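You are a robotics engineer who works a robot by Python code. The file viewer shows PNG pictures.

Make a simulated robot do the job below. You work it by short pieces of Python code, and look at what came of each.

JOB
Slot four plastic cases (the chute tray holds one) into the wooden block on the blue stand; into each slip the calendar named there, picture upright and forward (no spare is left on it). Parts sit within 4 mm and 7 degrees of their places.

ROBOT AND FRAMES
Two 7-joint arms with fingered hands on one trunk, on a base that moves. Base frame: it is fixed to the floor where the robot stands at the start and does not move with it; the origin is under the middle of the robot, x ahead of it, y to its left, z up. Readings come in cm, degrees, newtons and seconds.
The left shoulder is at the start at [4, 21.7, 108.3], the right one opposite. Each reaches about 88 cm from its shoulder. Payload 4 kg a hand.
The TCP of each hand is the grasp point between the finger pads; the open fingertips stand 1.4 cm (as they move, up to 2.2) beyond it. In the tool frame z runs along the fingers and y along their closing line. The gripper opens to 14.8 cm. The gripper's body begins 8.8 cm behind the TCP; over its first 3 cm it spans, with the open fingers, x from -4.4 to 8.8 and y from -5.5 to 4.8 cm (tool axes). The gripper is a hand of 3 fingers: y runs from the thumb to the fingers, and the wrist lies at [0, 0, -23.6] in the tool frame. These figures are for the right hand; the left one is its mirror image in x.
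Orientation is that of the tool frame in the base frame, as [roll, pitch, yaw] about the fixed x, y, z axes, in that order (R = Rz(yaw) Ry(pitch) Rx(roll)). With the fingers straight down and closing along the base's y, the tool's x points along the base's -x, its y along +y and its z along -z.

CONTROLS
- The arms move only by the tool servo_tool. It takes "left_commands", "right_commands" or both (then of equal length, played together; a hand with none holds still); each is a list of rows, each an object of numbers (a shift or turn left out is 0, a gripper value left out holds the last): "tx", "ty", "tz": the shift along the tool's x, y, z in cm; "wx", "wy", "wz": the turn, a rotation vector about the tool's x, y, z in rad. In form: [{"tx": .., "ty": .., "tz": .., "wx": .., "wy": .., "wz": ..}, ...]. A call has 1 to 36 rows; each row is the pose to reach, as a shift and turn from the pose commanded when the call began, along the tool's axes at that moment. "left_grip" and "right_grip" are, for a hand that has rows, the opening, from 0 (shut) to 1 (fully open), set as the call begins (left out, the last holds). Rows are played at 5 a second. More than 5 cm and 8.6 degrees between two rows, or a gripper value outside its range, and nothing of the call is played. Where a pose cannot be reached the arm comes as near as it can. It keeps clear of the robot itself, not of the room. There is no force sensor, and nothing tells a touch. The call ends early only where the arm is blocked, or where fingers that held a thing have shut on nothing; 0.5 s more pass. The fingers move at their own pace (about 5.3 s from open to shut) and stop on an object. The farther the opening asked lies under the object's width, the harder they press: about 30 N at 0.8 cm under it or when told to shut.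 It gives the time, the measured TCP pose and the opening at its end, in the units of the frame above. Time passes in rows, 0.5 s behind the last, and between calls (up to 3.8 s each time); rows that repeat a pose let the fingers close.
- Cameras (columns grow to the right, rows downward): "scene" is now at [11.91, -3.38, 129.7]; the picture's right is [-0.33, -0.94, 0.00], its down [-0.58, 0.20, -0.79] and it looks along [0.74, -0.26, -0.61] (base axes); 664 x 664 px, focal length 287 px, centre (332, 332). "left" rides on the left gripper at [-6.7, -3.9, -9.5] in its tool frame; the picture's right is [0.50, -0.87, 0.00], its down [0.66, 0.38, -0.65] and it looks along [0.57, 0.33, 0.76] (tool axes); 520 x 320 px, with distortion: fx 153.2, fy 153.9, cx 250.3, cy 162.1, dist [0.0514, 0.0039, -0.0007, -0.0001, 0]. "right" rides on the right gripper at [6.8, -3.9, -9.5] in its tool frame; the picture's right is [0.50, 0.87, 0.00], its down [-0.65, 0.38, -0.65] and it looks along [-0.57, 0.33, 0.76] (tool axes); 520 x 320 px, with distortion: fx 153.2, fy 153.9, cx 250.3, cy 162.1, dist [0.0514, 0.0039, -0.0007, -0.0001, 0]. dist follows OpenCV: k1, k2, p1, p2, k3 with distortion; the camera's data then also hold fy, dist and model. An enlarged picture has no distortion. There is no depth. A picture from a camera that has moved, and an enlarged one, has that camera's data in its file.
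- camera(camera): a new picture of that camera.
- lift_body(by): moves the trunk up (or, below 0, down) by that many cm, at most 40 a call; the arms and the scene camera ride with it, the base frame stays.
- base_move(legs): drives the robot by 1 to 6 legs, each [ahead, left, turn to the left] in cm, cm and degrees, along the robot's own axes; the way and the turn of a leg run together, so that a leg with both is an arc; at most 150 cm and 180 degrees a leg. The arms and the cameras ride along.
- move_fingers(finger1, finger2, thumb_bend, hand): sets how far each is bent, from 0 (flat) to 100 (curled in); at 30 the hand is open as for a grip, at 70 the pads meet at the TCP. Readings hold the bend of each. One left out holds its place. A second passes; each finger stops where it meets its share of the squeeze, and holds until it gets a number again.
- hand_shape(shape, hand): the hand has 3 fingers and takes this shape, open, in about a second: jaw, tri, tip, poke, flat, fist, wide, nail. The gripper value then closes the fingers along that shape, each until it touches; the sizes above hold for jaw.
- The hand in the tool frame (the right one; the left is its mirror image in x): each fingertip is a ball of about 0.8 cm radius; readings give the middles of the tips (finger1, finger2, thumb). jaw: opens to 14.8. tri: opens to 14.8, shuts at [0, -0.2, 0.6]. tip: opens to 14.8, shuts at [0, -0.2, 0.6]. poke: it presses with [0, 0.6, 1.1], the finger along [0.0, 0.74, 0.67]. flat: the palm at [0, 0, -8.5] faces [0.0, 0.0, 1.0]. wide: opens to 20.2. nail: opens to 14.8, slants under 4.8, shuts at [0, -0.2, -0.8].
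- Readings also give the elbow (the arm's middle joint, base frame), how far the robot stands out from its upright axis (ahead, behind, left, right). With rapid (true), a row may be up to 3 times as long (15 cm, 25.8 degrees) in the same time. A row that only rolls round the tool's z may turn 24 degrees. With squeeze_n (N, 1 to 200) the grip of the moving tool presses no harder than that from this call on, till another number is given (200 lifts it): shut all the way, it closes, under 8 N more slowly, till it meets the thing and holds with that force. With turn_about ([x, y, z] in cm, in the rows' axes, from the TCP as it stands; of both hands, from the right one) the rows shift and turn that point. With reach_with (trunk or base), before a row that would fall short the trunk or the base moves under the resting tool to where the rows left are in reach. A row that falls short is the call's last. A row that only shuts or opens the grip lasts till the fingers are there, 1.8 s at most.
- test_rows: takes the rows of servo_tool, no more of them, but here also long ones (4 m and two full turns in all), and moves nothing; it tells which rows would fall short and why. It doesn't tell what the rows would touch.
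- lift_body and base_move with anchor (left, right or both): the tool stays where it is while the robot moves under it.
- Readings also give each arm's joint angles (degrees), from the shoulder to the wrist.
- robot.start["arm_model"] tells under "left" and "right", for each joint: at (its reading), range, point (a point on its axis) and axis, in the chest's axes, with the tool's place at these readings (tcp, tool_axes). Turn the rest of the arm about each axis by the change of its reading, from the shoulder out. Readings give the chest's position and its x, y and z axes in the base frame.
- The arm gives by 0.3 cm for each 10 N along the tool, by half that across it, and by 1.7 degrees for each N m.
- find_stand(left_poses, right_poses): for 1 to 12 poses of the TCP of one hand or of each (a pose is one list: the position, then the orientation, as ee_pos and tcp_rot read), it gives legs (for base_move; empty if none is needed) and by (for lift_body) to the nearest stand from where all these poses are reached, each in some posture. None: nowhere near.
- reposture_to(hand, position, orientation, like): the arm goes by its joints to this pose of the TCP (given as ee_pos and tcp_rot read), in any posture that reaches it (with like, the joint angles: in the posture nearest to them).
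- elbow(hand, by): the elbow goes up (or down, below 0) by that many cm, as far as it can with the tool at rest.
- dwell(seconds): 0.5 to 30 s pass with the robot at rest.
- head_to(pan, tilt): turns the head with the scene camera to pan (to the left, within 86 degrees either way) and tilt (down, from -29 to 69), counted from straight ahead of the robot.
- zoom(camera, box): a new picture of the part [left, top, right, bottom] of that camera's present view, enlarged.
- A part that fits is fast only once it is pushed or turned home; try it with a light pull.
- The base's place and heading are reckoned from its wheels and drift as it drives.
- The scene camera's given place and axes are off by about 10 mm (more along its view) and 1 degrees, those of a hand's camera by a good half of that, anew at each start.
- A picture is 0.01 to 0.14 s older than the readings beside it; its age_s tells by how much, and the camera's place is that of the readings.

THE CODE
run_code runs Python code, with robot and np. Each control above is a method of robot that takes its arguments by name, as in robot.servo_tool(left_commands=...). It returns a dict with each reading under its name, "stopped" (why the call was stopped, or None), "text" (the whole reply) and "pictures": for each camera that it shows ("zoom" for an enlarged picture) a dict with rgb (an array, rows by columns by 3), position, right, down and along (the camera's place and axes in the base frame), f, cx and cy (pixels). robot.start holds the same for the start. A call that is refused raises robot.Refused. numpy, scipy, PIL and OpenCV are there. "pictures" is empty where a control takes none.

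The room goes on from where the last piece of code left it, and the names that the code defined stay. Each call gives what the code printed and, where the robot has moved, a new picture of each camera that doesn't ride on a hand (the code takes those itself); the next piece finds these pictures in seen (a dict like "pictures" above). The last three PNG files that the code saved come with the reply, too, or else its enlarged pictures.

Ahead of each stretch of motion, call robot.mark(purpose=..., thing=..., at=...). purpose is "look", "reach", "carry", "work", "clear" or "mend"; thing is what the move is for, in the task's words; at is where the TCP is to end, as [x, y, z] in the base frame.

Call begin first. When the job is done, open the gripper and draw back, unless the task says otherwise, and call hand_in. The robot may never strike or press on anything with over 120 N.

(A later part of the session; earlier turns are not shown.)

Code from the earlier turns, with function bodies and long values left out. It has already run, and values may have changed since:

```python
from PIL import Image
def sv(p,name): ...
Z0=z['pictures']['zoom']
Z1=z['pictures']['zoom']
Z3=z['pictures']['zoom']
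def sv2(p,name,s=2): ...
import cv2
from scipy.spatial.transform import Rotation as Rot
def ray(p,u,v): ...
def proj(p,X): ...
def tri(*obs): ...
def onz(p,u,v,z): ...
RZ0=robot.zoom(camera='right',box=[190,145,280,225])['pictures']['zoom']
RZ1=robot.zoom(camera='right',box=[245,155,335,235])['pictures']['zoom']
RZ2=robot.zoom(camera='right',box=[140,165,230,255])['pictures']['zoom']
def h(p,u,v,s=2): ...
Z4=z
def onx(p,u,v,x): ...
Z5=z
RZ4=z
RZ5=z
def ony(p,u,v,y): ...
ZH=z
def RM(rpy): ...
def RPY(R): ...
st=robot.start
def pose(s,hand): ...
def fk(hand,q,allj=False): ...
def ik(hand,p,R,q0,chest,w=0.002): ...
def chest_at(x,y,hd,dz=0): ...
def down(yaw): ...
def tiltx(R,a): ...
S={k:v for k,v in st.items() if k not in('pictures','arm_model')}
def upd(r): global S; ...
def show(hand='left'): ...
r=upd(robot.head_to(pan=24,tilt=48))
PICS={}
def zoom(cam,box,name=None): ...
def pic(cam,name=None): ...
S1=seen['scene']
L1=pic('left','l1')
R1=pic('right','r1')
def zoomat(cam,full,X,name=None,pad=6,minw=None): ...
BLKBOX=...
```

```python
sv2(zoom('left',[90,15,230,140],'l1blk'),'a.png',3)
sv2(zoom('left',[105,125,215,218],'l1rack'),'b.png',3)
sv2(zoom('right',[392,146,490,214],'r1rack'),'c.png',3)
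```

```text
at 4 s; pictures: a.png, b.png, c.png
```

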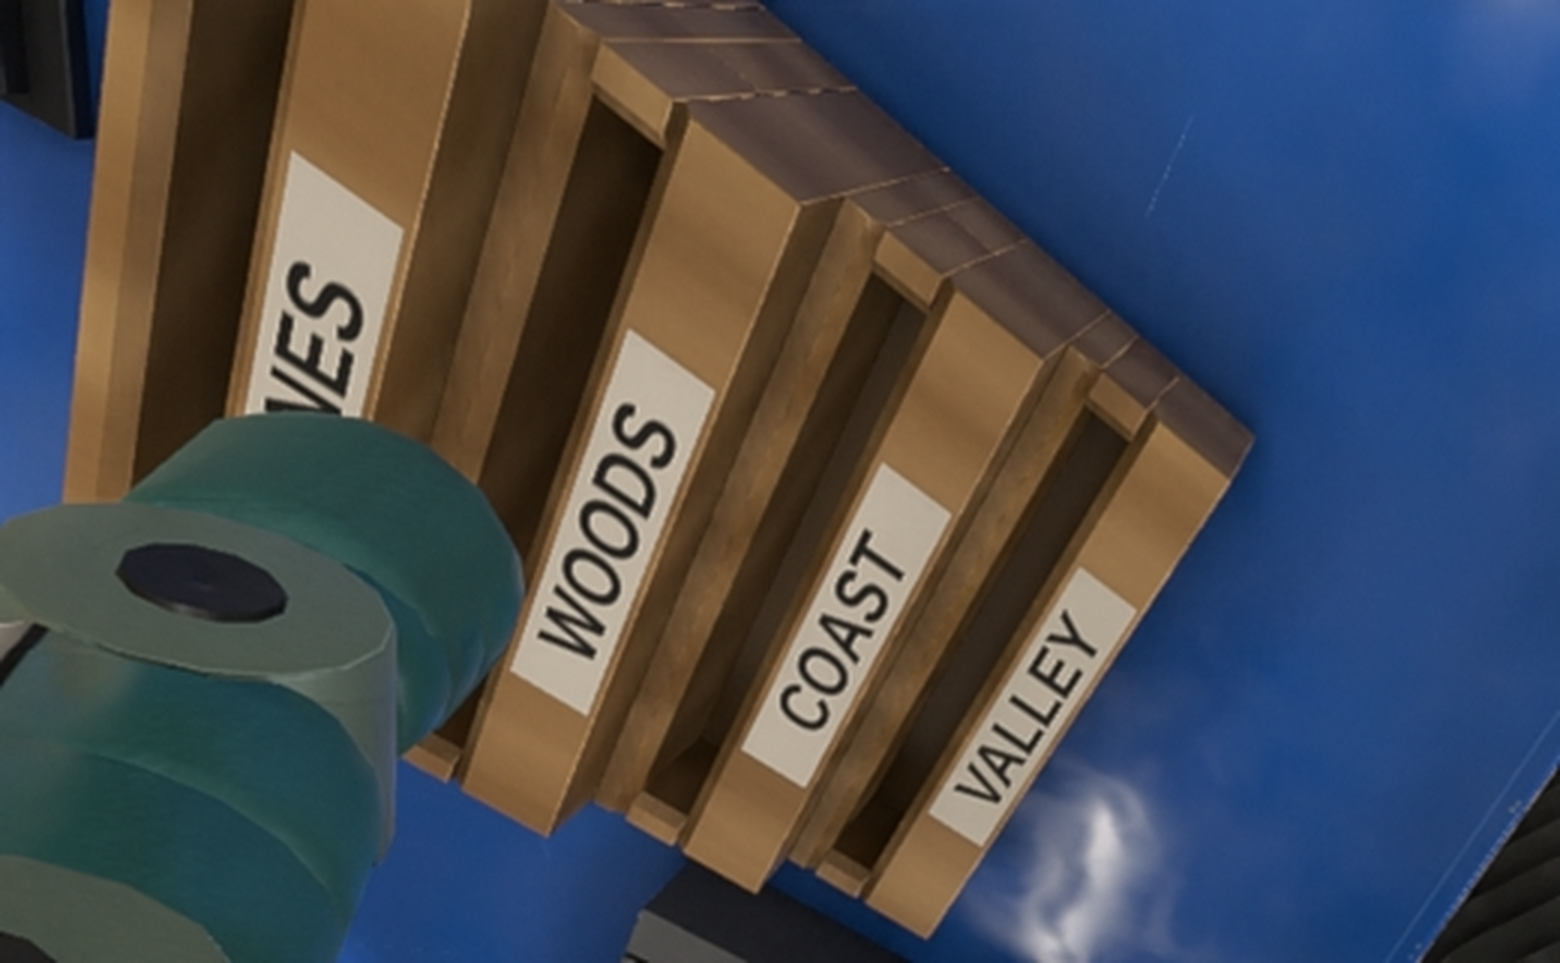

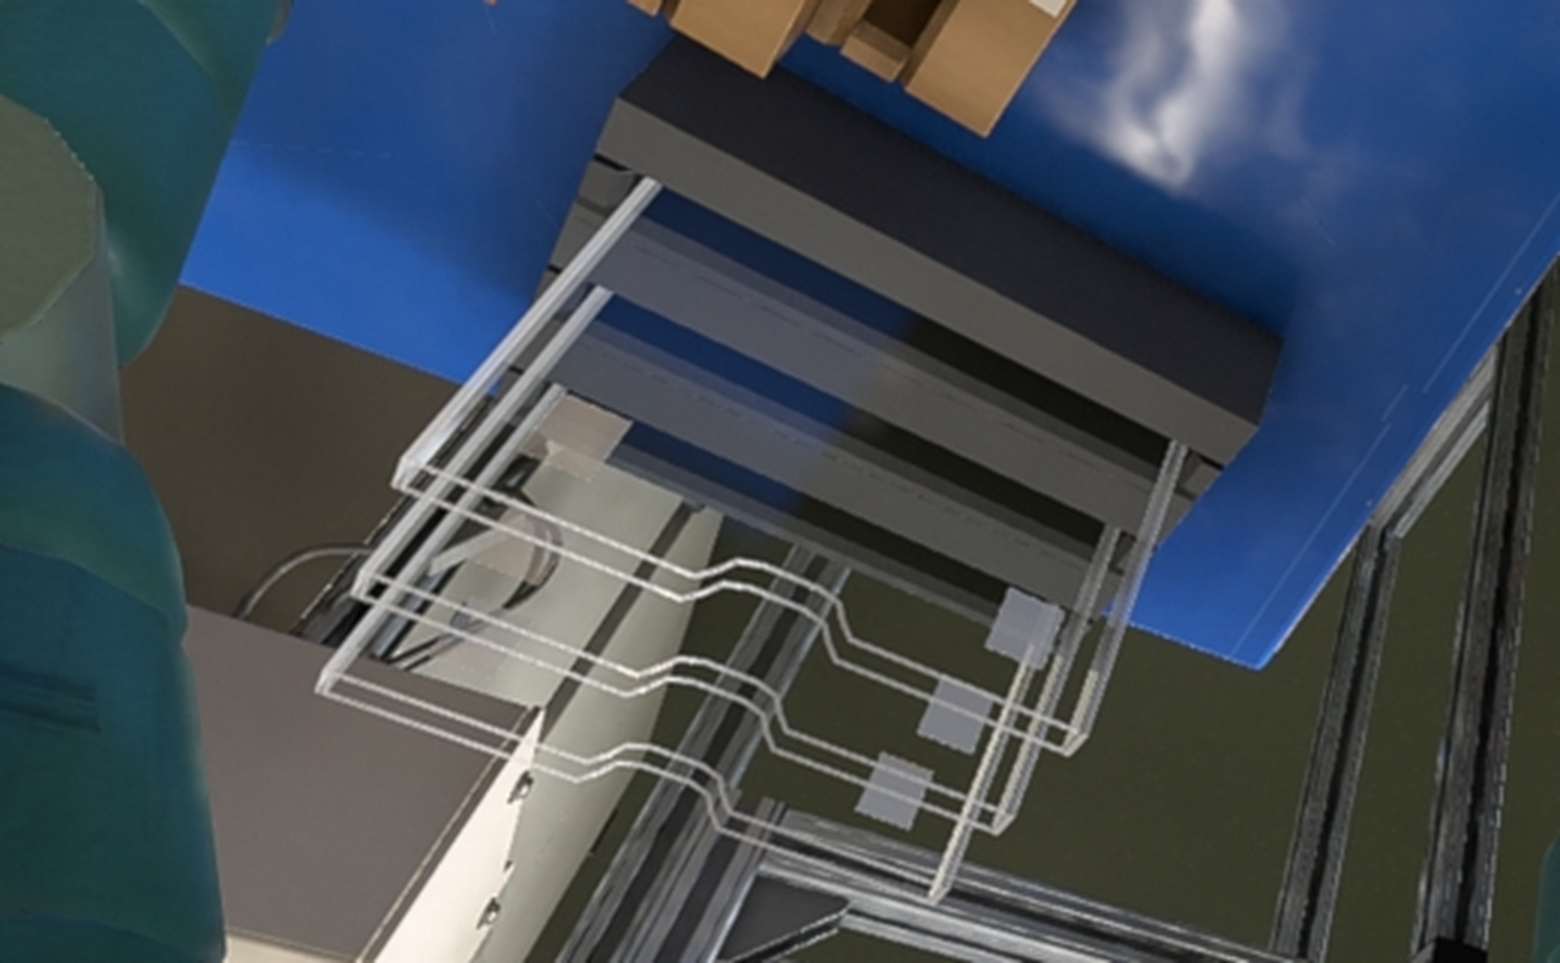

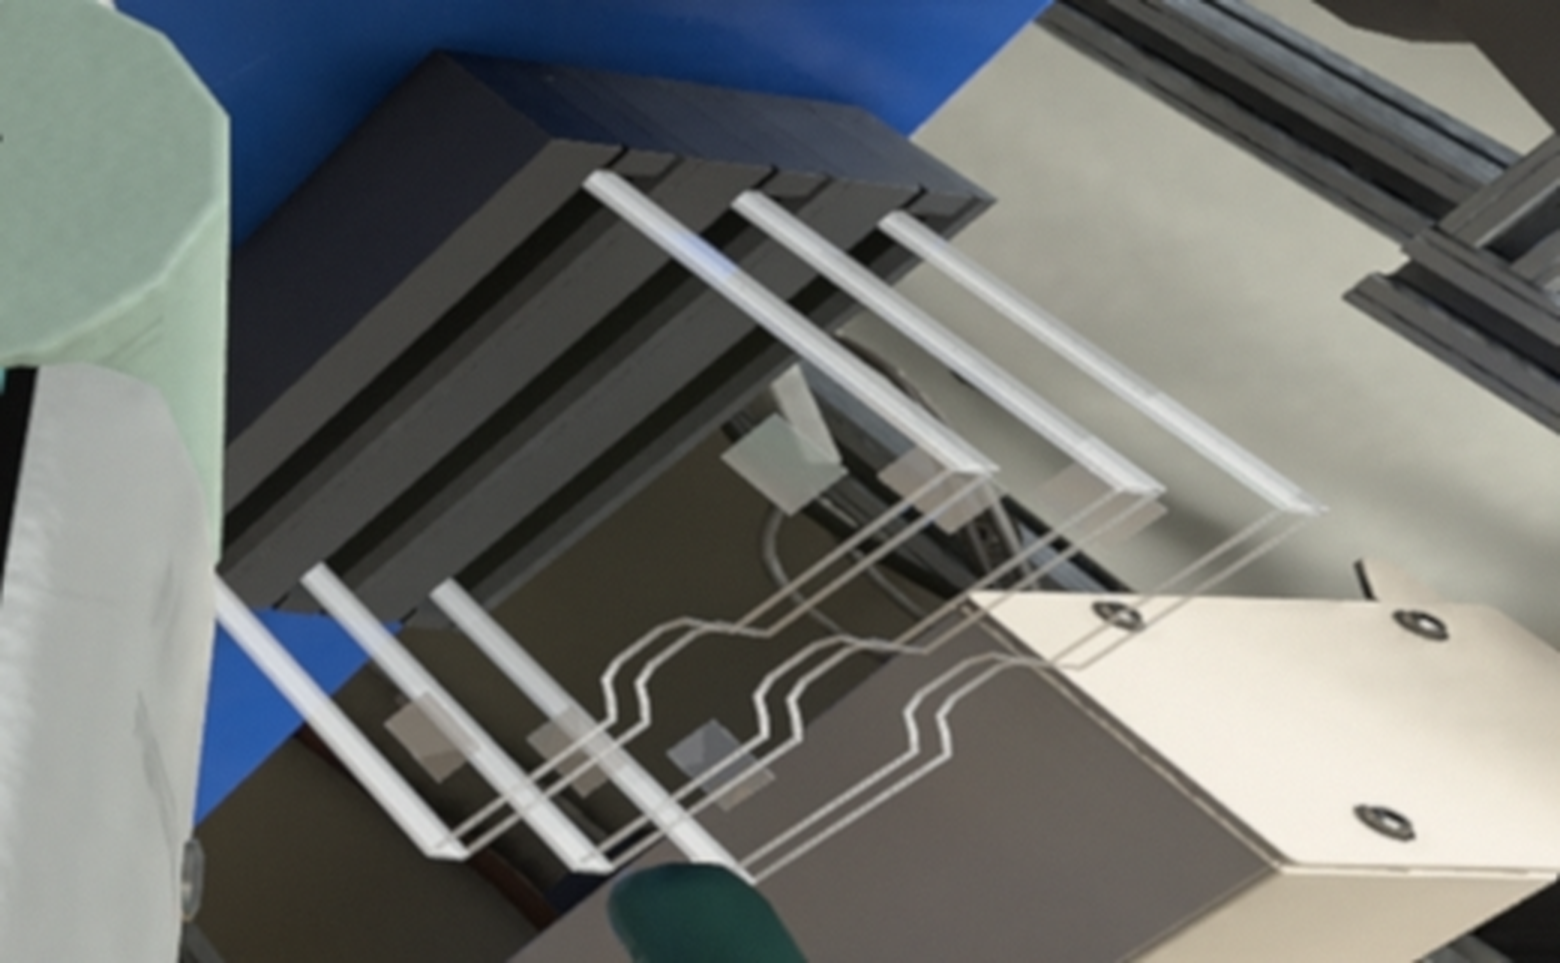

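```python
from scipy.ndimage import map_coordinates, gaussian_filter
from PIL import ImageDraw
P={};PRI={}
def par(n,v,s):
    if n not in P: P[n]=np.atleast_1d(np.array(v,float))
    PRI[n]=(np.atleast_1d(np.array(v,float)),np.broadcast_to(np.array(s,float),P[n].shape).copy())
par('cam_scene',[0]*6,[.7,.7,1.2,.7,.7,.7]);par('cam_left',[0]*6,[.45,.45,.7,.45,.45,.45]);par('cam_right',[0]*6,[.45,.45,.7,.45,.45,.45])
par('stand0',[0,0,0],[1,1,1]);par('stand1',[0,0,0],[1e-4]*3)
def rv(v): return cv2.Rodrigues(np.radians(np.array(v,float)))[0]
def reg(p,name,cam,view,stand):
    p=dict(p);p.update(cam=cam,view=view,stand=stand);PICS[name]=p;par('v_'+view,[0]*6,[.04]*3+[.07]*3);return p
def campose(p,Q):
    R=np.array([p['right'],p['down'],p['along']]).T;o=np.array(p['position'],float)
    if '_R' not in p:
        U,_,Vt=np.linalg.svd(R);p['_R']=U@Vt
    R=p['_R'];c=Q['cam_'+p['cam']]+Q.get('v_'+p.get('view',''),0)
    o=o+R@c[:3];R=R@rv(c[3:])
    s=Q['stand%d'%p.get('stand',STAND)];Rs=rv([0,0,s[2]]);c0=np.array([78,-32,0.])
    return Rs@(o-c0)+c0+[s[0],s[1],0],Rs@R
STAND=1
def cal(p,Q=None):
    o,R=campose(p,Q or P);q=dict(p);q.update(position=o,right=R[:,0],down=R[:,1],along=R[:,2]);return q
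for n,p,c,v in [('z0',Z0,'scene','s0'),('z1',Z1,'scene','s0'),('z3',Z3,'scene','s0'),('z4',Z4,'scene','s0'),('z5',Z5,'scene','s0'),('zh',ZH,'scene','s0'),('rz0',RZ0,'right','r0'),('rz1',RZ1,'right','r0'),('rz2',RZ2,'right','r0'),('rz4',RZ4,'right','r0'),('rz5',RZ5,'right','r0')]: reg(p,n,c,v,0)
for n,v in [('s1blk','s1'),('s1rack','s1'),('s1cal','s1'),('l1blk','l1'),('l1rack','l1'),('r1rack','r1'),('r1blk','r1'),('l1','l1'),('r1','r1')]: reg(PICS[n],n,PICS[n]['cam'],v,1)
par('zt',71.5,3);par('blk',[68.6,-30.3,-13],[3,3,5]);par('bd',[16.6,4.2,5,2,0.15,1.45,8.6],[1,1,1,1,.5,.5,1])
par('cs',[14.4,1.15,12.4],[1,.3,1]);par('rack',[62,-16,-9],[3,3,5]);par('rd',[17,13,3.6],[2,2,1]);par('rz',84.6,3)
for i,y in zip((1,2,3),(-14.4,-10.1,-5.9)): par('rc%d'%i,[70.5+.6*i,y,-9,0],[3,3,5,.5])
def B(Q,a,b,z): return np.array([Q['blk'][0],Q['blk'][1],Q['zt'][0]])+rv([0,0,Q['blk'][2]])@np.array([a,b,z])
def PT(Q,k):
    t=k[0]
    if t in('lab','step','bot','back'):
        W,p,h0,dh,l0,l1,lw=Q['bd']
        if t=='lab': return B(Q,k[1]*p+(l1 if k[2][0]=='T' else l0),lw/2*(1 if k[2][1]=='L' else -1),h0+dh*k[1]+.02)
        if t=='step': return B(Q,k[1]*p,W/2*k[2],h0+dh*k[1])
        if t=='bot': return B(Q,k[1]*p,W/2*k[2],0)
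        if t=='back': return B(Q,4*p,W/2*k[1],h0+dh*3)
    if t=='rc':
        x,y,yaw,ln=Q['rc%d'%k[1]];w,th,H=Q['cs'];return np.array([x,y,Q['rz'][0]])+rv([0,0,yaw])@rv([ln,0,0])@np.array([k[2]*w/2,k[3]*th/2,-k[4]*H])
    if t=='rack': return np.array([*Q['rack'][:2],Q['zt'][0]])+rv([0,0,Q['rack'][2]])@(Q['rd']*k[1:])
    if t=='free': return Q[k[1]]
    return EXT[t](Q,k)
EXT={}
OBS=[]
def ob(name,s,lst,sig=0.7):
    for k,u,v in lst: OBS.append((name,k,(u+.5)/s-.5,(v+.5)/s-.5,sig))
def edgefit(g,a,b,rng=3,n=24,m=.12,sign=0):
    a=np.array(a,float);b=np.array(b,float);d=(b-a)/np.linalg.norm(b-a);nn=np.array([-d[1],d[0]]);ts=np.linspace(m,1-m,n);ss=np.arange(-rng,rng+.01,.1);out=[]
    for t in ts:
        c=a+(b-a)*t;xy=c[None]+ss[:,None]*nn;pr=map_coordinates(g,[xy[:,1],xy[:,0]],order=3,mode='nearest',prefilter=False);gr=np.gradient(pr);gr=np.abs(gr) if sign==0 else gr*sign
        out.append(ss[np.argmax(gr)])
    out=np.array(out);w=np.abs(out-np.median(out))<2.
    for _ in range(3):
        c=np.polyfit(ts[w],out[w],1);r=np.abs(out-np.polyval(c,ts));w=r<max(.3,2.5*np.median(r))
    return a+nn*c[1],b+nn*(c[0]+c[1])
def isect(l1,l2):
    f=lambda l:np.cross([*l[0],1],[*l[1],1]);x=np.cross(f(l1),f(l2));return x[:2]/x[2]
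def quad(p,c,rng=3,ch=2):
    g=p['rgb'][:,:,ch].astype(float);c=np.array(c,float)
    for r in (rng,2):
        L=[edgefit(g,c[i],c[(i+1)%4],r) for i in range(4)];c=np.array([isect(L[i-1],L[i]) for i in range(4)])
    return c
def oblab(name,s,k,c):
    c=(np.array(c,float).reshape(4,2)+.5)/s-.5;c2=quad(PICS[name],c,1.6)
    if np.abs(c2-c).max()>2: print(name,k,'refine jump',np.abs(c2-c).max());c2=c
    ob(name,1,[(('lab',k,n),*c2[i]) for i,n in enumerate(('TL','TR','BR','BL'))],.4)
for k,c in enumerate([[400,966,895,1003,901,1082,398,1044],[415,704,900,739,905,812,413,776],[429,453,904,485,909,551,428,519],[442,212,908,241,913,302,441,272]]): oblab('s1blk',2,k,c)
for k,c in enumerate([[929,813,1082,567,1137,610,980,847],[741,750,884,462,951,514,804,789],[510,671,630,328,714,391,585,716]]): oblab('l1blk',3,k,c)
for k,c in enumerate([[650,297,513,217,531,197,669,279],[595,370,456,296,474,277,613,353],[540,443,399,372,416,355,559,427],[487,513,345,449,361,432,505,498]]): oblab('rz0',2,k,c)
for k,c in [(3,[171,398,337,385,342,403,175,417]),(2,[183,479,355,464,360,484,187,499]),(1,[195,563,370,547,375,568,201,585])]: oblab('z1',1,k,c)
ob('s1blk',2,[(('step',0,1),166,1035),(('step',0,-1),1137,1108),(('step',1,1),186,769),(('step',1,-1),1137,835),(('step',2,1),205,512),(('step',2,-1),1136,574),(('step',3,1),223,266),(('step',3,-1),1135,323),(('back',1),238,111),(('back',-1),1113,164),(('bot',0,1),164,1164),(('bot',0,-1),1081,1236)])
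ob('l1blk',3,[(('lab',3,'TR'),292,150),(('lab',3,'BR'),404,230),(('step',0,-1),1230,481),(('step',0,1),927,940),(('step',1,-1),1042,361),(('step',1,1),759,894),(('step',2,-1),801,206),(('step',2,1),549,836),(('bot',0,-1),1255,437)])
ob('rz0',2,[(('bot',0,-1),476,93),(('step',0,-1),466,153),(('step',0,1),731,312),(('back',-1),248,436),(('back',1),520,558)])
ob('z0',1,[(('bot',0,1),289,463),(('bot',0,-1),473,446),(('back',1),264,258),(('back',-1),436,247)],1)
ob('r1blk',2,[(('bot',0,-1),379,73),(('bot',4,-1),183,338),(('back',-1),268,531)],1)
ob('s1rack',2,[(('rc',1,1,1,0),907,76),(('rc',1,1,-1,0),970,78),(('rc',1,-1,1,0),773,848),(('rc',1,-1,-1,0),850,850),(('rc',2,1,1,0),654,66),(('rc',2,1,-1,0),716,68),(('rc',2,-1,1,0),471,833),(('rc',2,-1,-1,0),546,835),(('rc',3,1,1,0),401,56),(('rc',3,1,-1,0),462,58),(('rc',3,-1,1,0),168,819),(('rc',3,-1,-1,0),244,821),(('rack',1,0,1),1135,380),(('rack',0,0,1),1043,1230),(('rack',0,1,1),241,1187),(('rack',0,1,0),295,1289)])
ob('s1rack',2,[(('rc',1,1,1,1),960,519),(('rc',2,1,1,1),743,508),(('rc',3,1,1,1),525,498)],2)
ob('l1rack',3,[(('rc',1,1,-1,0),404,460),(('rc',1,1,1,0),392,486),(('rc',1,-1,-1,0),1087,739),(('rc',1,-1,1,0),1068,756),(('rc',2,1,-1,0),363,571),(('rc',2,1,1,0),351,595),(('rc',2,-1,-1,0),1012,820),(('rc',2,-1,1,0),995,836),(('rc',3,1,-1,0),326,670),(('rc',3,1,1,0),315,692),(('rc',3,-1,-1,0),948,891),(('rc',3,-1,1,0),932,906),(('rack',1,0,1),617,97),(('rack',0,0,1),1258,427),(('rack',0,0,0),1283,342)])
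ob('r1rack',3,[(('rack',0,0,0),440,48),(('rack',0,0,1),553,140),(('rack',0,1,1),997,200),(('rc',1,-1,1,0),1000,468),(('rc',2,-1,1,0),1166,490),(('rc',3,-1,1,0),1328,511),(('rc',1,1,-1,0),427,856),(('rc',2,1,-1,0),572,870)])
ob('zh',2,[(('rack',0,0,0),1011,995),(('rack',0,0,1),1007,917),(('rack',0,1,1),607,968),(('rack',0,1,0),623,1047),(('rc',1,-1,-1,0),917,681),(('rc',3,-1,1,0),590,716),(('bot',0,1),1108,779)])
ob('rz1',2,[(('rack',0,0,0),482,111),(('rack',0,0,1),494,161),(('rack',0,1,1),657,264),(('rack',1,0,1),271,327)])
def pj(p,o,R,X):
    c=(X-o)@R;x=c[:,0]/c[:,2];y=c[:,1]/c[:,2]
    if p.get('dist') is not None:
        k1,k2,p1,p2,k3=p['dist'];r2=x*x+y*y;f=1+k1*r2+k2*r2*r2;x,y=x*f+2*p1*x*y+p2*(r2+2*x*x),y*f+p1*(r2+2*y*y)+2*p2*x*y
    return np.stack([p['f']*x+p['cx']+PXO,p.get('fy',p['f'])*y+p['cy']+PXO],1)
PXO=0.
def resid(Q,obs):
    cp={};pt={};out=[]
    for n,k,u,v,s in obs:
        if n not in cp: cp[n]=campose(PICS[n],Q)
        if k[0]=='line':
            for kk in k[1:]:
                if kk not in pt: pt[kk]=PT(Q,kk)
            a,b=pj(PICS[n],*cp[n],np.array([pt[k[1]],pt[k[2]]]));d=(b-a)/np.linalg.norm(b-a);out.append([(d[0]*(v-a[1])-d[1]*(u-a[0]))/s,0]);continue
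        if k not in pt: pt[k]=PT(Q,k)
        out.append((pj(PICS[n],*cp[n],pt[k][None])[0]-[u,v])/s)
    return np.array(out)
class Rec(dict):
    def __getitem__(s,k): s.used.add(k);return dict.__getitem__(s,k)
    def get(s,k,d=None):
        if k in s: s.used.add(k)
        return dict.get(s,k,d)
SD={}
def solve(names=None,obs=None,verb=True,it=8):
    obs=obs or OBS;dep=[]
    for o in obs:
        r=Rec(P);r.used=set();resid(r,[o]);dep.append(r.used)
    allu=set().union(*dep);names=[n for n in (names or P) if n in allu]
    keep=[i for i,d in enumerate(dep) if d&set(names)];obs=[obs[i] for i in keep];dep=[dep[i] for i in keep]
    idx={n:[i for i,d in enumerate(dep) if n in d] for n in names};N=sum(len(P[n]) for n in names)
    x0=np.concatenate([PRI[n][0] for n in names]);s0=np.concatenate([PRI[n][1] for n in names])
    for t in range(it):
        r=resid(P,obs);J=np.zeros((len(obs),2,N));j=0
        for n in names:
            sub=[obs[i] for i in idx[n]]
            for c in range(len(P[n])):
                Q=dict(P);Q[n]=P[n].copy();Q[n][c]+=1e-4;J[idx[n],:,j]=(resid(Q,sub)-r[idx[n]])/1e-4;j+=1
        e=np.linalg.norm(r,axis=1);w=np.sqrt(np.minimum(1,2/np.maximum(e,1e-9))) if t>1 else np.ones(len(e))
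        A=(J*w[:,None,None]).reshape(-1,N);b=(r*w[:,None]).ravel();x=np.concatenate([P[n] for n in names])
        Hh=A.T@A+np.diag(1/s0**2);dx=-np.linalg.solve(Hh,A.T@b+(x-x0)/s0**2);j=0
        for n in names: P[n]=P[n]+dx[j:j+len(P[n])];j+=len(P[n])
        if np.abs(dx).max()<2e-3 and t>2: break
    sd=np.sqrt(np.diag(np.linalg.inv(Hh)));j=0
    for n in names: SD[n]=sd[j:j+len(P[n])];j+=len(P[n])
    r=resid(P,obs);e=np.linalg.norm(r,axis=1)
    if verb:
        print('rms',np.sqrt((e**2).mean()).round(2),'n',len(e))
        for i in np.argsort(-e)[:4]:
            if e[i]>3: print('  out',obs[i][:2],r[i])
def pp(*ns):
    for n in ns: print(n,P[n],'+-',SD.get(n))
solve();pp(*P)
```

```text
z1 2 refine jump 3.291153324959623
rms 1.19 n 142
  out ('z1', ('lab', 2, 'TR')) [-7.21  2.49]
  out ('z1', ('lab', 2, 'BL')) [ 1.09 -4.02]
cam_scene [ 0.37 -0.43  1.21 -0.35 -0.14 -0.47] +- [0.24 0.32 0.3  0.09 0.19 0.18]
cam_left [ 0.54 -0.11  0.58 -0.2  -0.23 -0.  ] +- [0.25 0.31 0.34 0.12 0.19 0.2 ]
cam_right [-0.28  0.18 -1.06  0.32  0.45 -0.15] +- [0.33 0.29 0.34 0.12 0.18 0.19]
stand0 [0.12 0.1  0.46] +- [0.19 0.18 0.1 ]
stand1 [ 0. -0. -0.] +- [0. 0. 0.]
v_s0 [ 0.    0.02  0.   -0.03 -0.02  0.  ] +- [0.04 0.04 0.04 0.06 0.06 0.06]
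v_r0 [-0.    0.01  0.   -0.01 -0.04  0.01] +- [0.04 0.04 0.04 0.06 0.07 0.06]
v_s1 [-0.   -0.02 -0.    0.03  0.02 -0.01] +- [0.04 0.04 0.04 0.06 0.06 0.06]
v_l1 [ 0.   -0.    0.   -0.   -0.01 -0.  ] +- [0.04 0.04 0.04 0.07 0.07 0.07]
v_r1 [ 0.   -0.   -0.01  0.02  0.05 -0.01] +- [0.04 0.04 0.04 0.06 0.06 0.06]
zt [71.93] +- [0.42]
blk [ 68.55 -30.33 -10.1 ] +- [0.3  0.24 0.24]
bd [16.51  4.22  4.34  2.04  0.15  1.79  8.59] +- [0.12 0.03 0.04 0.02 0.01 0.02 0.06]
cs [14.46  1.05 12.57] +- [0.1  0.01 0.12]
rack [ 61.17 -16.09  -8.16] +- [0.27 0.26 0.25]
rd [16.71 12.63  3.73] +- [0.12 0.09 0.04]
rz [85.17] +- [0.38]
rc1 [ 69.8  -14.51  -8.04   0.04] +- [0.31 0.28 0.25 0.29]
rc2 [ 70.4  -10.33  -8.03   0.03] +- [0.32 0.29 0.26 0.29]
rc3 [71.   -6.14 -7.97  0.08] +- [0.33 0.31 0.26 0.3 ]
at 4 s; pictures: none, as the robot has not moved
```

```python
OBS=[o for o in OBS if not(o[0]=='z1' and o[1][1]==2)];PXO=-0.5;solve();pp('blk','rc1','rz','zt')
from scipy.spatial.transform import Slerp
def path(p0,R0,wps,v=3.5,w=7.,blend=1.0,ease=True):
    ps=[np.array(p0,float)]+[np.array(p,float) for p,_ in wps];Rs=[R0]+[R for _,R in wps]
    d=[max(np.linalg.norm(ps[i+1]-ps[i])/v,np.degrees(Rot.from_matrix(Rs[i].T@Rs[i+1]).magnitude())/w,1e-3) for i in range(len(wps))]
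    T=np.r_[0,np.cumsum(d)];tt=np.linspace(0,T[-1],600)
    X=np.c_[np.array([np.interp(tt,T,[p[i] for p in ps]) for i in range(3)]).T,(Rot.from_matrix(R0).inv()*Slerp(T,Rot.from_matrix(Rs))(np.clip(tt,0,T[-1]))).as_rotvec()]
    if len(wps)>1 and blend>0:
        from scipy.ndimage import gaussian_filter1d
        E=np.r_[2*X[0]-X[:0:-1],X,2*X[-1]-X[-2::-1]];X=gaussian_filter1d(E,blend*.5/(tt[1]-tt[0]),axis=0)[599:1199]
    n=max(1,int(np.ceil(T[-1]+(1.8 if ease and T[-1]>1.5 else 0))));sp=np.ones(n)
    if ease and n>=4: sp[[0,-1]]=.38;sp[[1,-2]]=.75
    s=np.cumsum(sp)/sp.sum()*T[-1];Y=np.array([np.interp(s,tt,X[:,i]) for i in range(6)]).T
    return [dict(zip(('tx','ty','tz','wx','wy','wz'),map(float,np.r_[R0.T@(y[:3]-ps[0]),y[3:]]))) for y in Y]
def go(hand,wps,grip=None,hold=0,test=False,frm=None,**k):
    kw={a:k.pop(a) for a in list(k) if a in('squeeze_n','reach_with')}
    rows=path(*(frm or pose(S,hand)),wps,**k);rows+=[rows[-1]]*hold
    if test: print(len(rows),robot.test_rows(**{hand+'_commands':rows})['text']);return rows
    kw[hand+'_commands']=rows
    if grip is not None: kw[hand+'_grip']=float(grip)
    r=upd(robot.servo_tool(**kw));p,R=pose(S,hand)
    print(len(rows),'rows; at',p,S[hand+'_tcp_rot'],'err',p-wps[-1][0],np.degrees(Rot.from_matrix(R@wps[-1][1].T).as_rotvec()),'w',S[hand+'_grip_width'])
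    return r
def mark(pur,thing,at): robot.mark(purpose=pur,thing=thing,at=[round(float(a),1) for a in at])
def rackgrip(i,dz=0):
    x,y,yaw,_=P['rc%d'%i];R=down(yaw);return np.array([x,y,P['rz'][0]-1.7+dz])+R[:,1]*0.44,R
tg=rackgrip(1,5);mark('reach','first plastic case in the rack',rackgrip(1)[0])
r=go('left',[(tg[0]+[-1,-3,6],tg[1]),tg],grip=0.24,v=2.6);print(r['text'])
def snap(cam,view):
    return reg(pic(cam),view,cam,view,STAND)
def zat(view,X,name,pad=6):
    f=PICS[view];return reg(zoomat(f['cam'],cal(f),X,None,pad),name,f['cam'],view,STAND)
def zbox(view,box,name):
    f=PICS[view];return reg(zoom(f['cam'],box),name,f['cam'],view,STAND)
sv2(snap('left','l2'),'a.png');snap('scene','s2')
sv2(zat('s2',[tg[0]+[0,7,8],tg[0]+[-7,-7,-6]],'s2h'),'b.png')
```

```text
rms 0.92 n 138
blk [ 68.52 -30.27 -10.06] +- [0.3  0.24 0.24]
rc1 [ 69.76 -14.44  -8.     0.03] +- [0.31 0.28 0.25 0.29]
rz [85.14] +- [0.38]
zt [71.91] +- [0.42]
15 rows; at [ 69.61 -13.99  88.47] [179.9, -0.1, 171.9] err [-0.22  0.02  0.03] [ 0.11  0.09 -0.1 ] w 3.58
t: 8.5
left_ee_pos: [69.61, -13.99, 88.47]
left_tcp_rot: [179.9, -0.1, 171.9]
left_grip_width: 3.58
left_shape: jaw
left_bend: [60.0, 61.0, 60.0]
left_fingertips: [[-2.21, 1.32, 0.65], [2.21, 1.33, 0.68], [0.08, -2.65, 0.68]]
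left_joint angles: [109.3, 52.2, -105.8, 130.1, -111.7, 98.8, -23.1]
left_elbow: [73.58, 13.52, 115.45]
right_ee_pos: [36.44, -74.13, 108.4]
right_tcp_rot: [179.9, -0.1, 150.6]
right_grip_width: 14.76
right_shape: jaw
right_bend: [30.0, 30.0, 30.0]
right_fingertips: [[7.1, 4.1, 0.57], [-7.06, 4.11, 0.59], [0.06, -8.14, 0.58]]
right_joint angles: [115.2, -8.6, 76.6, 96.0, 16.1, 129.5, -50.2]
right_elbow: [48.01, -49.76, 124.64]
left joints allow a turn about the tool's z of: [150.0, -230.0]
trunk travel left (down, up): [-25.3, 25.3]
robot x, y, heading: [25.74, -15.36, -29.4]
stands out: [48.4, 27.6, 55.8, 55.0]
chest position: [26.02, -15.61, 108.17]
chest axes: [[0.871, -0.4913, -0.0042], [0.4913, 0.871, -0.0004], [0.0039, -0.0017, 1.0]]
head pan, tilt: [23.9, 48.0]
at 8 s; pictures: scene, a.png, b.png
```

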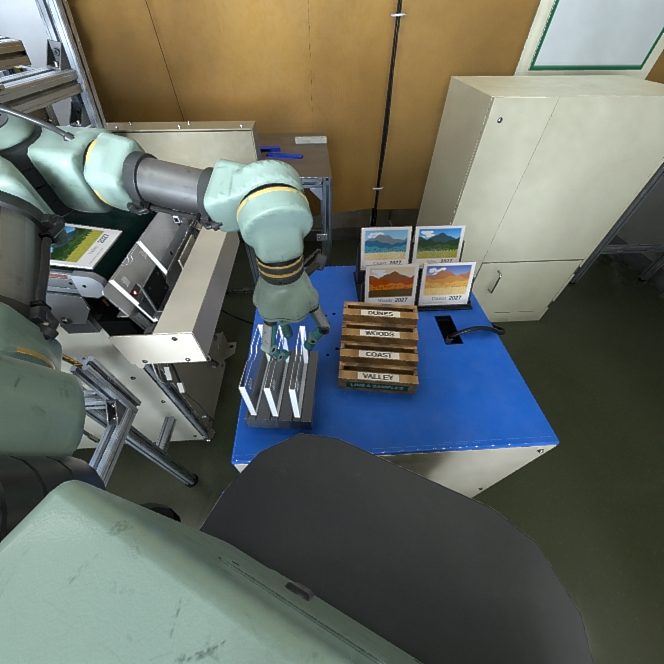

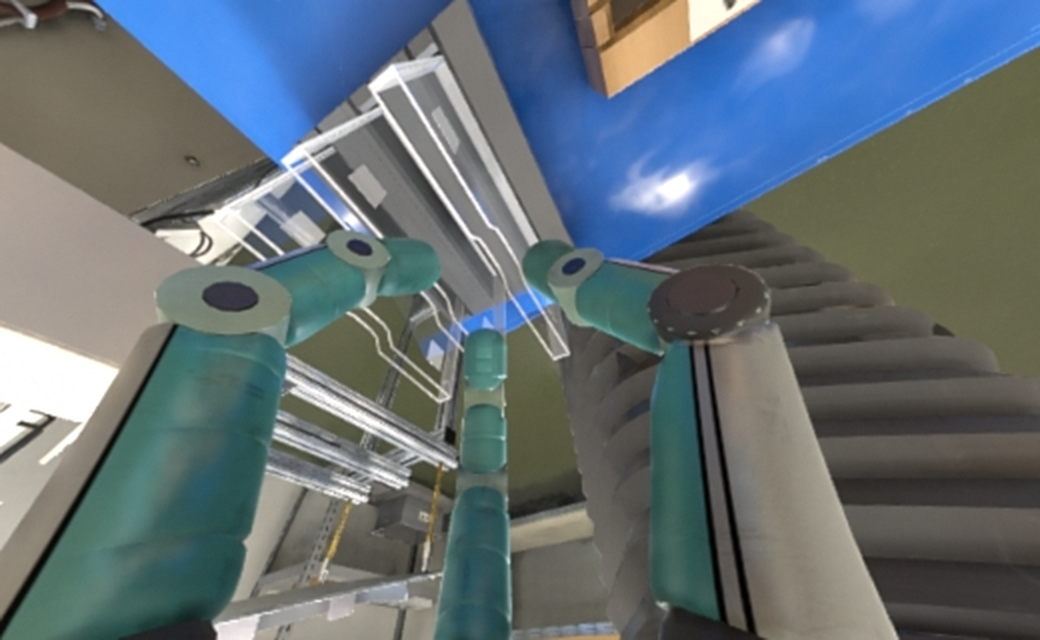

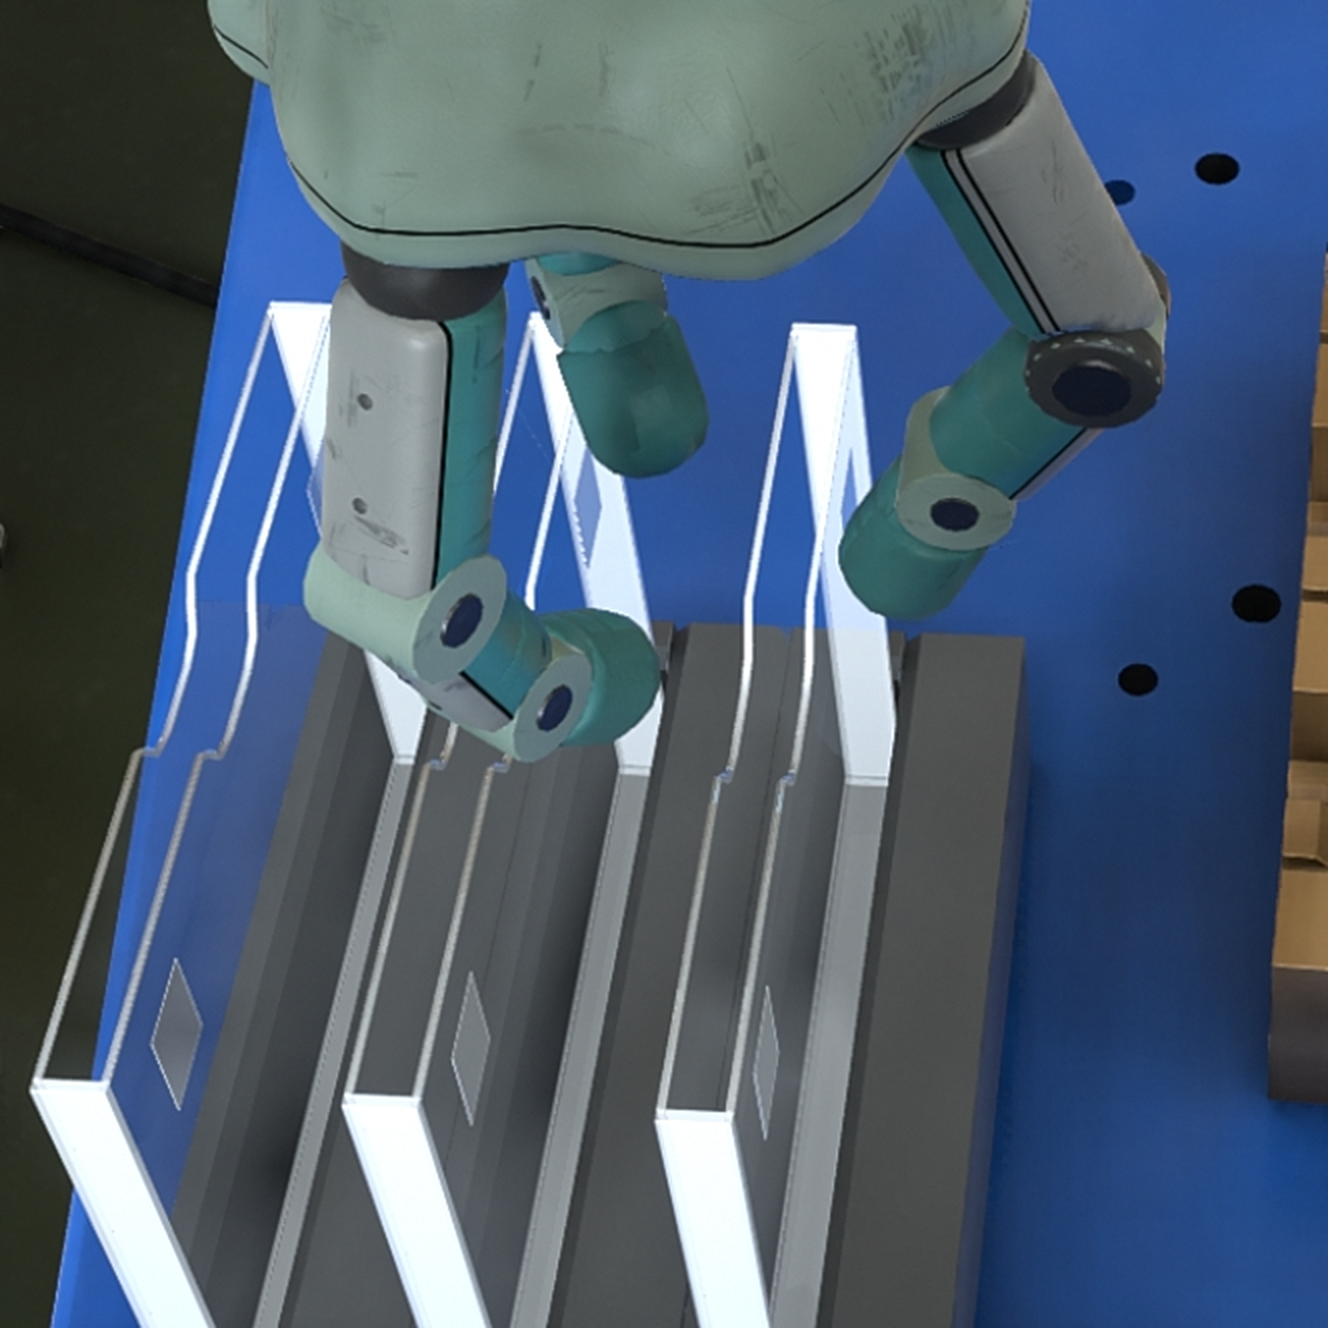

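```python
def PJ(name,X): p=PICS[name];return pj(p,*campose(p,P),np.atleast_2d(np.array(X,float)))
def tips(s,hand): p,R=pose(s,hand);return p+np.array(s[hand+'_fingertips'])@R.T
def draw(name,fn,s=2,lines=(),pts=(),balls=(),col=(255,0,0)):
    p=PICS[name];im=Image.fromarray(p['rgb']);im=im.resize((im.width*s,im.height*s),Image.LANCZOS);d=ImageDraw.Draw(im);o,R=campose(p,P)
    f=lambda X:[tuple(x) for x in (PJ(name,X)+.5)*s-.5]
    for l in lines:
        l=np.array(l,float)
        if ((l-o)@R[:,2]).min()>1: d.line(f(l),fill=col,width=1)
    for X in pts:
        u,v=f(X)[0];d.line([u-6,v,u+6,v],fill=(255,255,0));d.line([u,v-6,u,v+6],fill=(255,255,0))
    for X in balls:
        a=X-o;a/=np.linalg.norm(a);e1=np.cross(a,[0.3,0.2,1]);e1/=np.linalg.norm(e1);e2=np.cross(a,e1)
        d.line(f([X+.8*(np.cos(t)*e1+np.sin(t)*e2) for t in np.linspace(0,2*np.pi,40)]),fill=(255,255,0))
    im.save(fn)
def boxlines(f):
    L=[]
    for z in(0,1): L.append([f(1,1,z),f(1,-1,z),f(-1,-1,z),f(-1,1,z),f(1,1,z)])
    for a in(1,-1):
        for b in(1,-1): L.append([f(a,b,0),f(a,b,1)])
    return L
zbox('l2',[130,0,330,115],'l2a');zbox('l2',[160,100,330,205],'l2b')
draw('l2a','a.png',3);draw('l2b','b.png',3,balls=tips(S,'left'))
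draw('s2h','c.png',2,balls=tips(S,'left'),lines=boxlines(lambda a,b,z:PT(P,('rc',1,a,b,z))))
zbox('s2',[85,215,205,335],'s2ch');
```

```text
at 8 s; pictures: a.png, b.png, c.png
```

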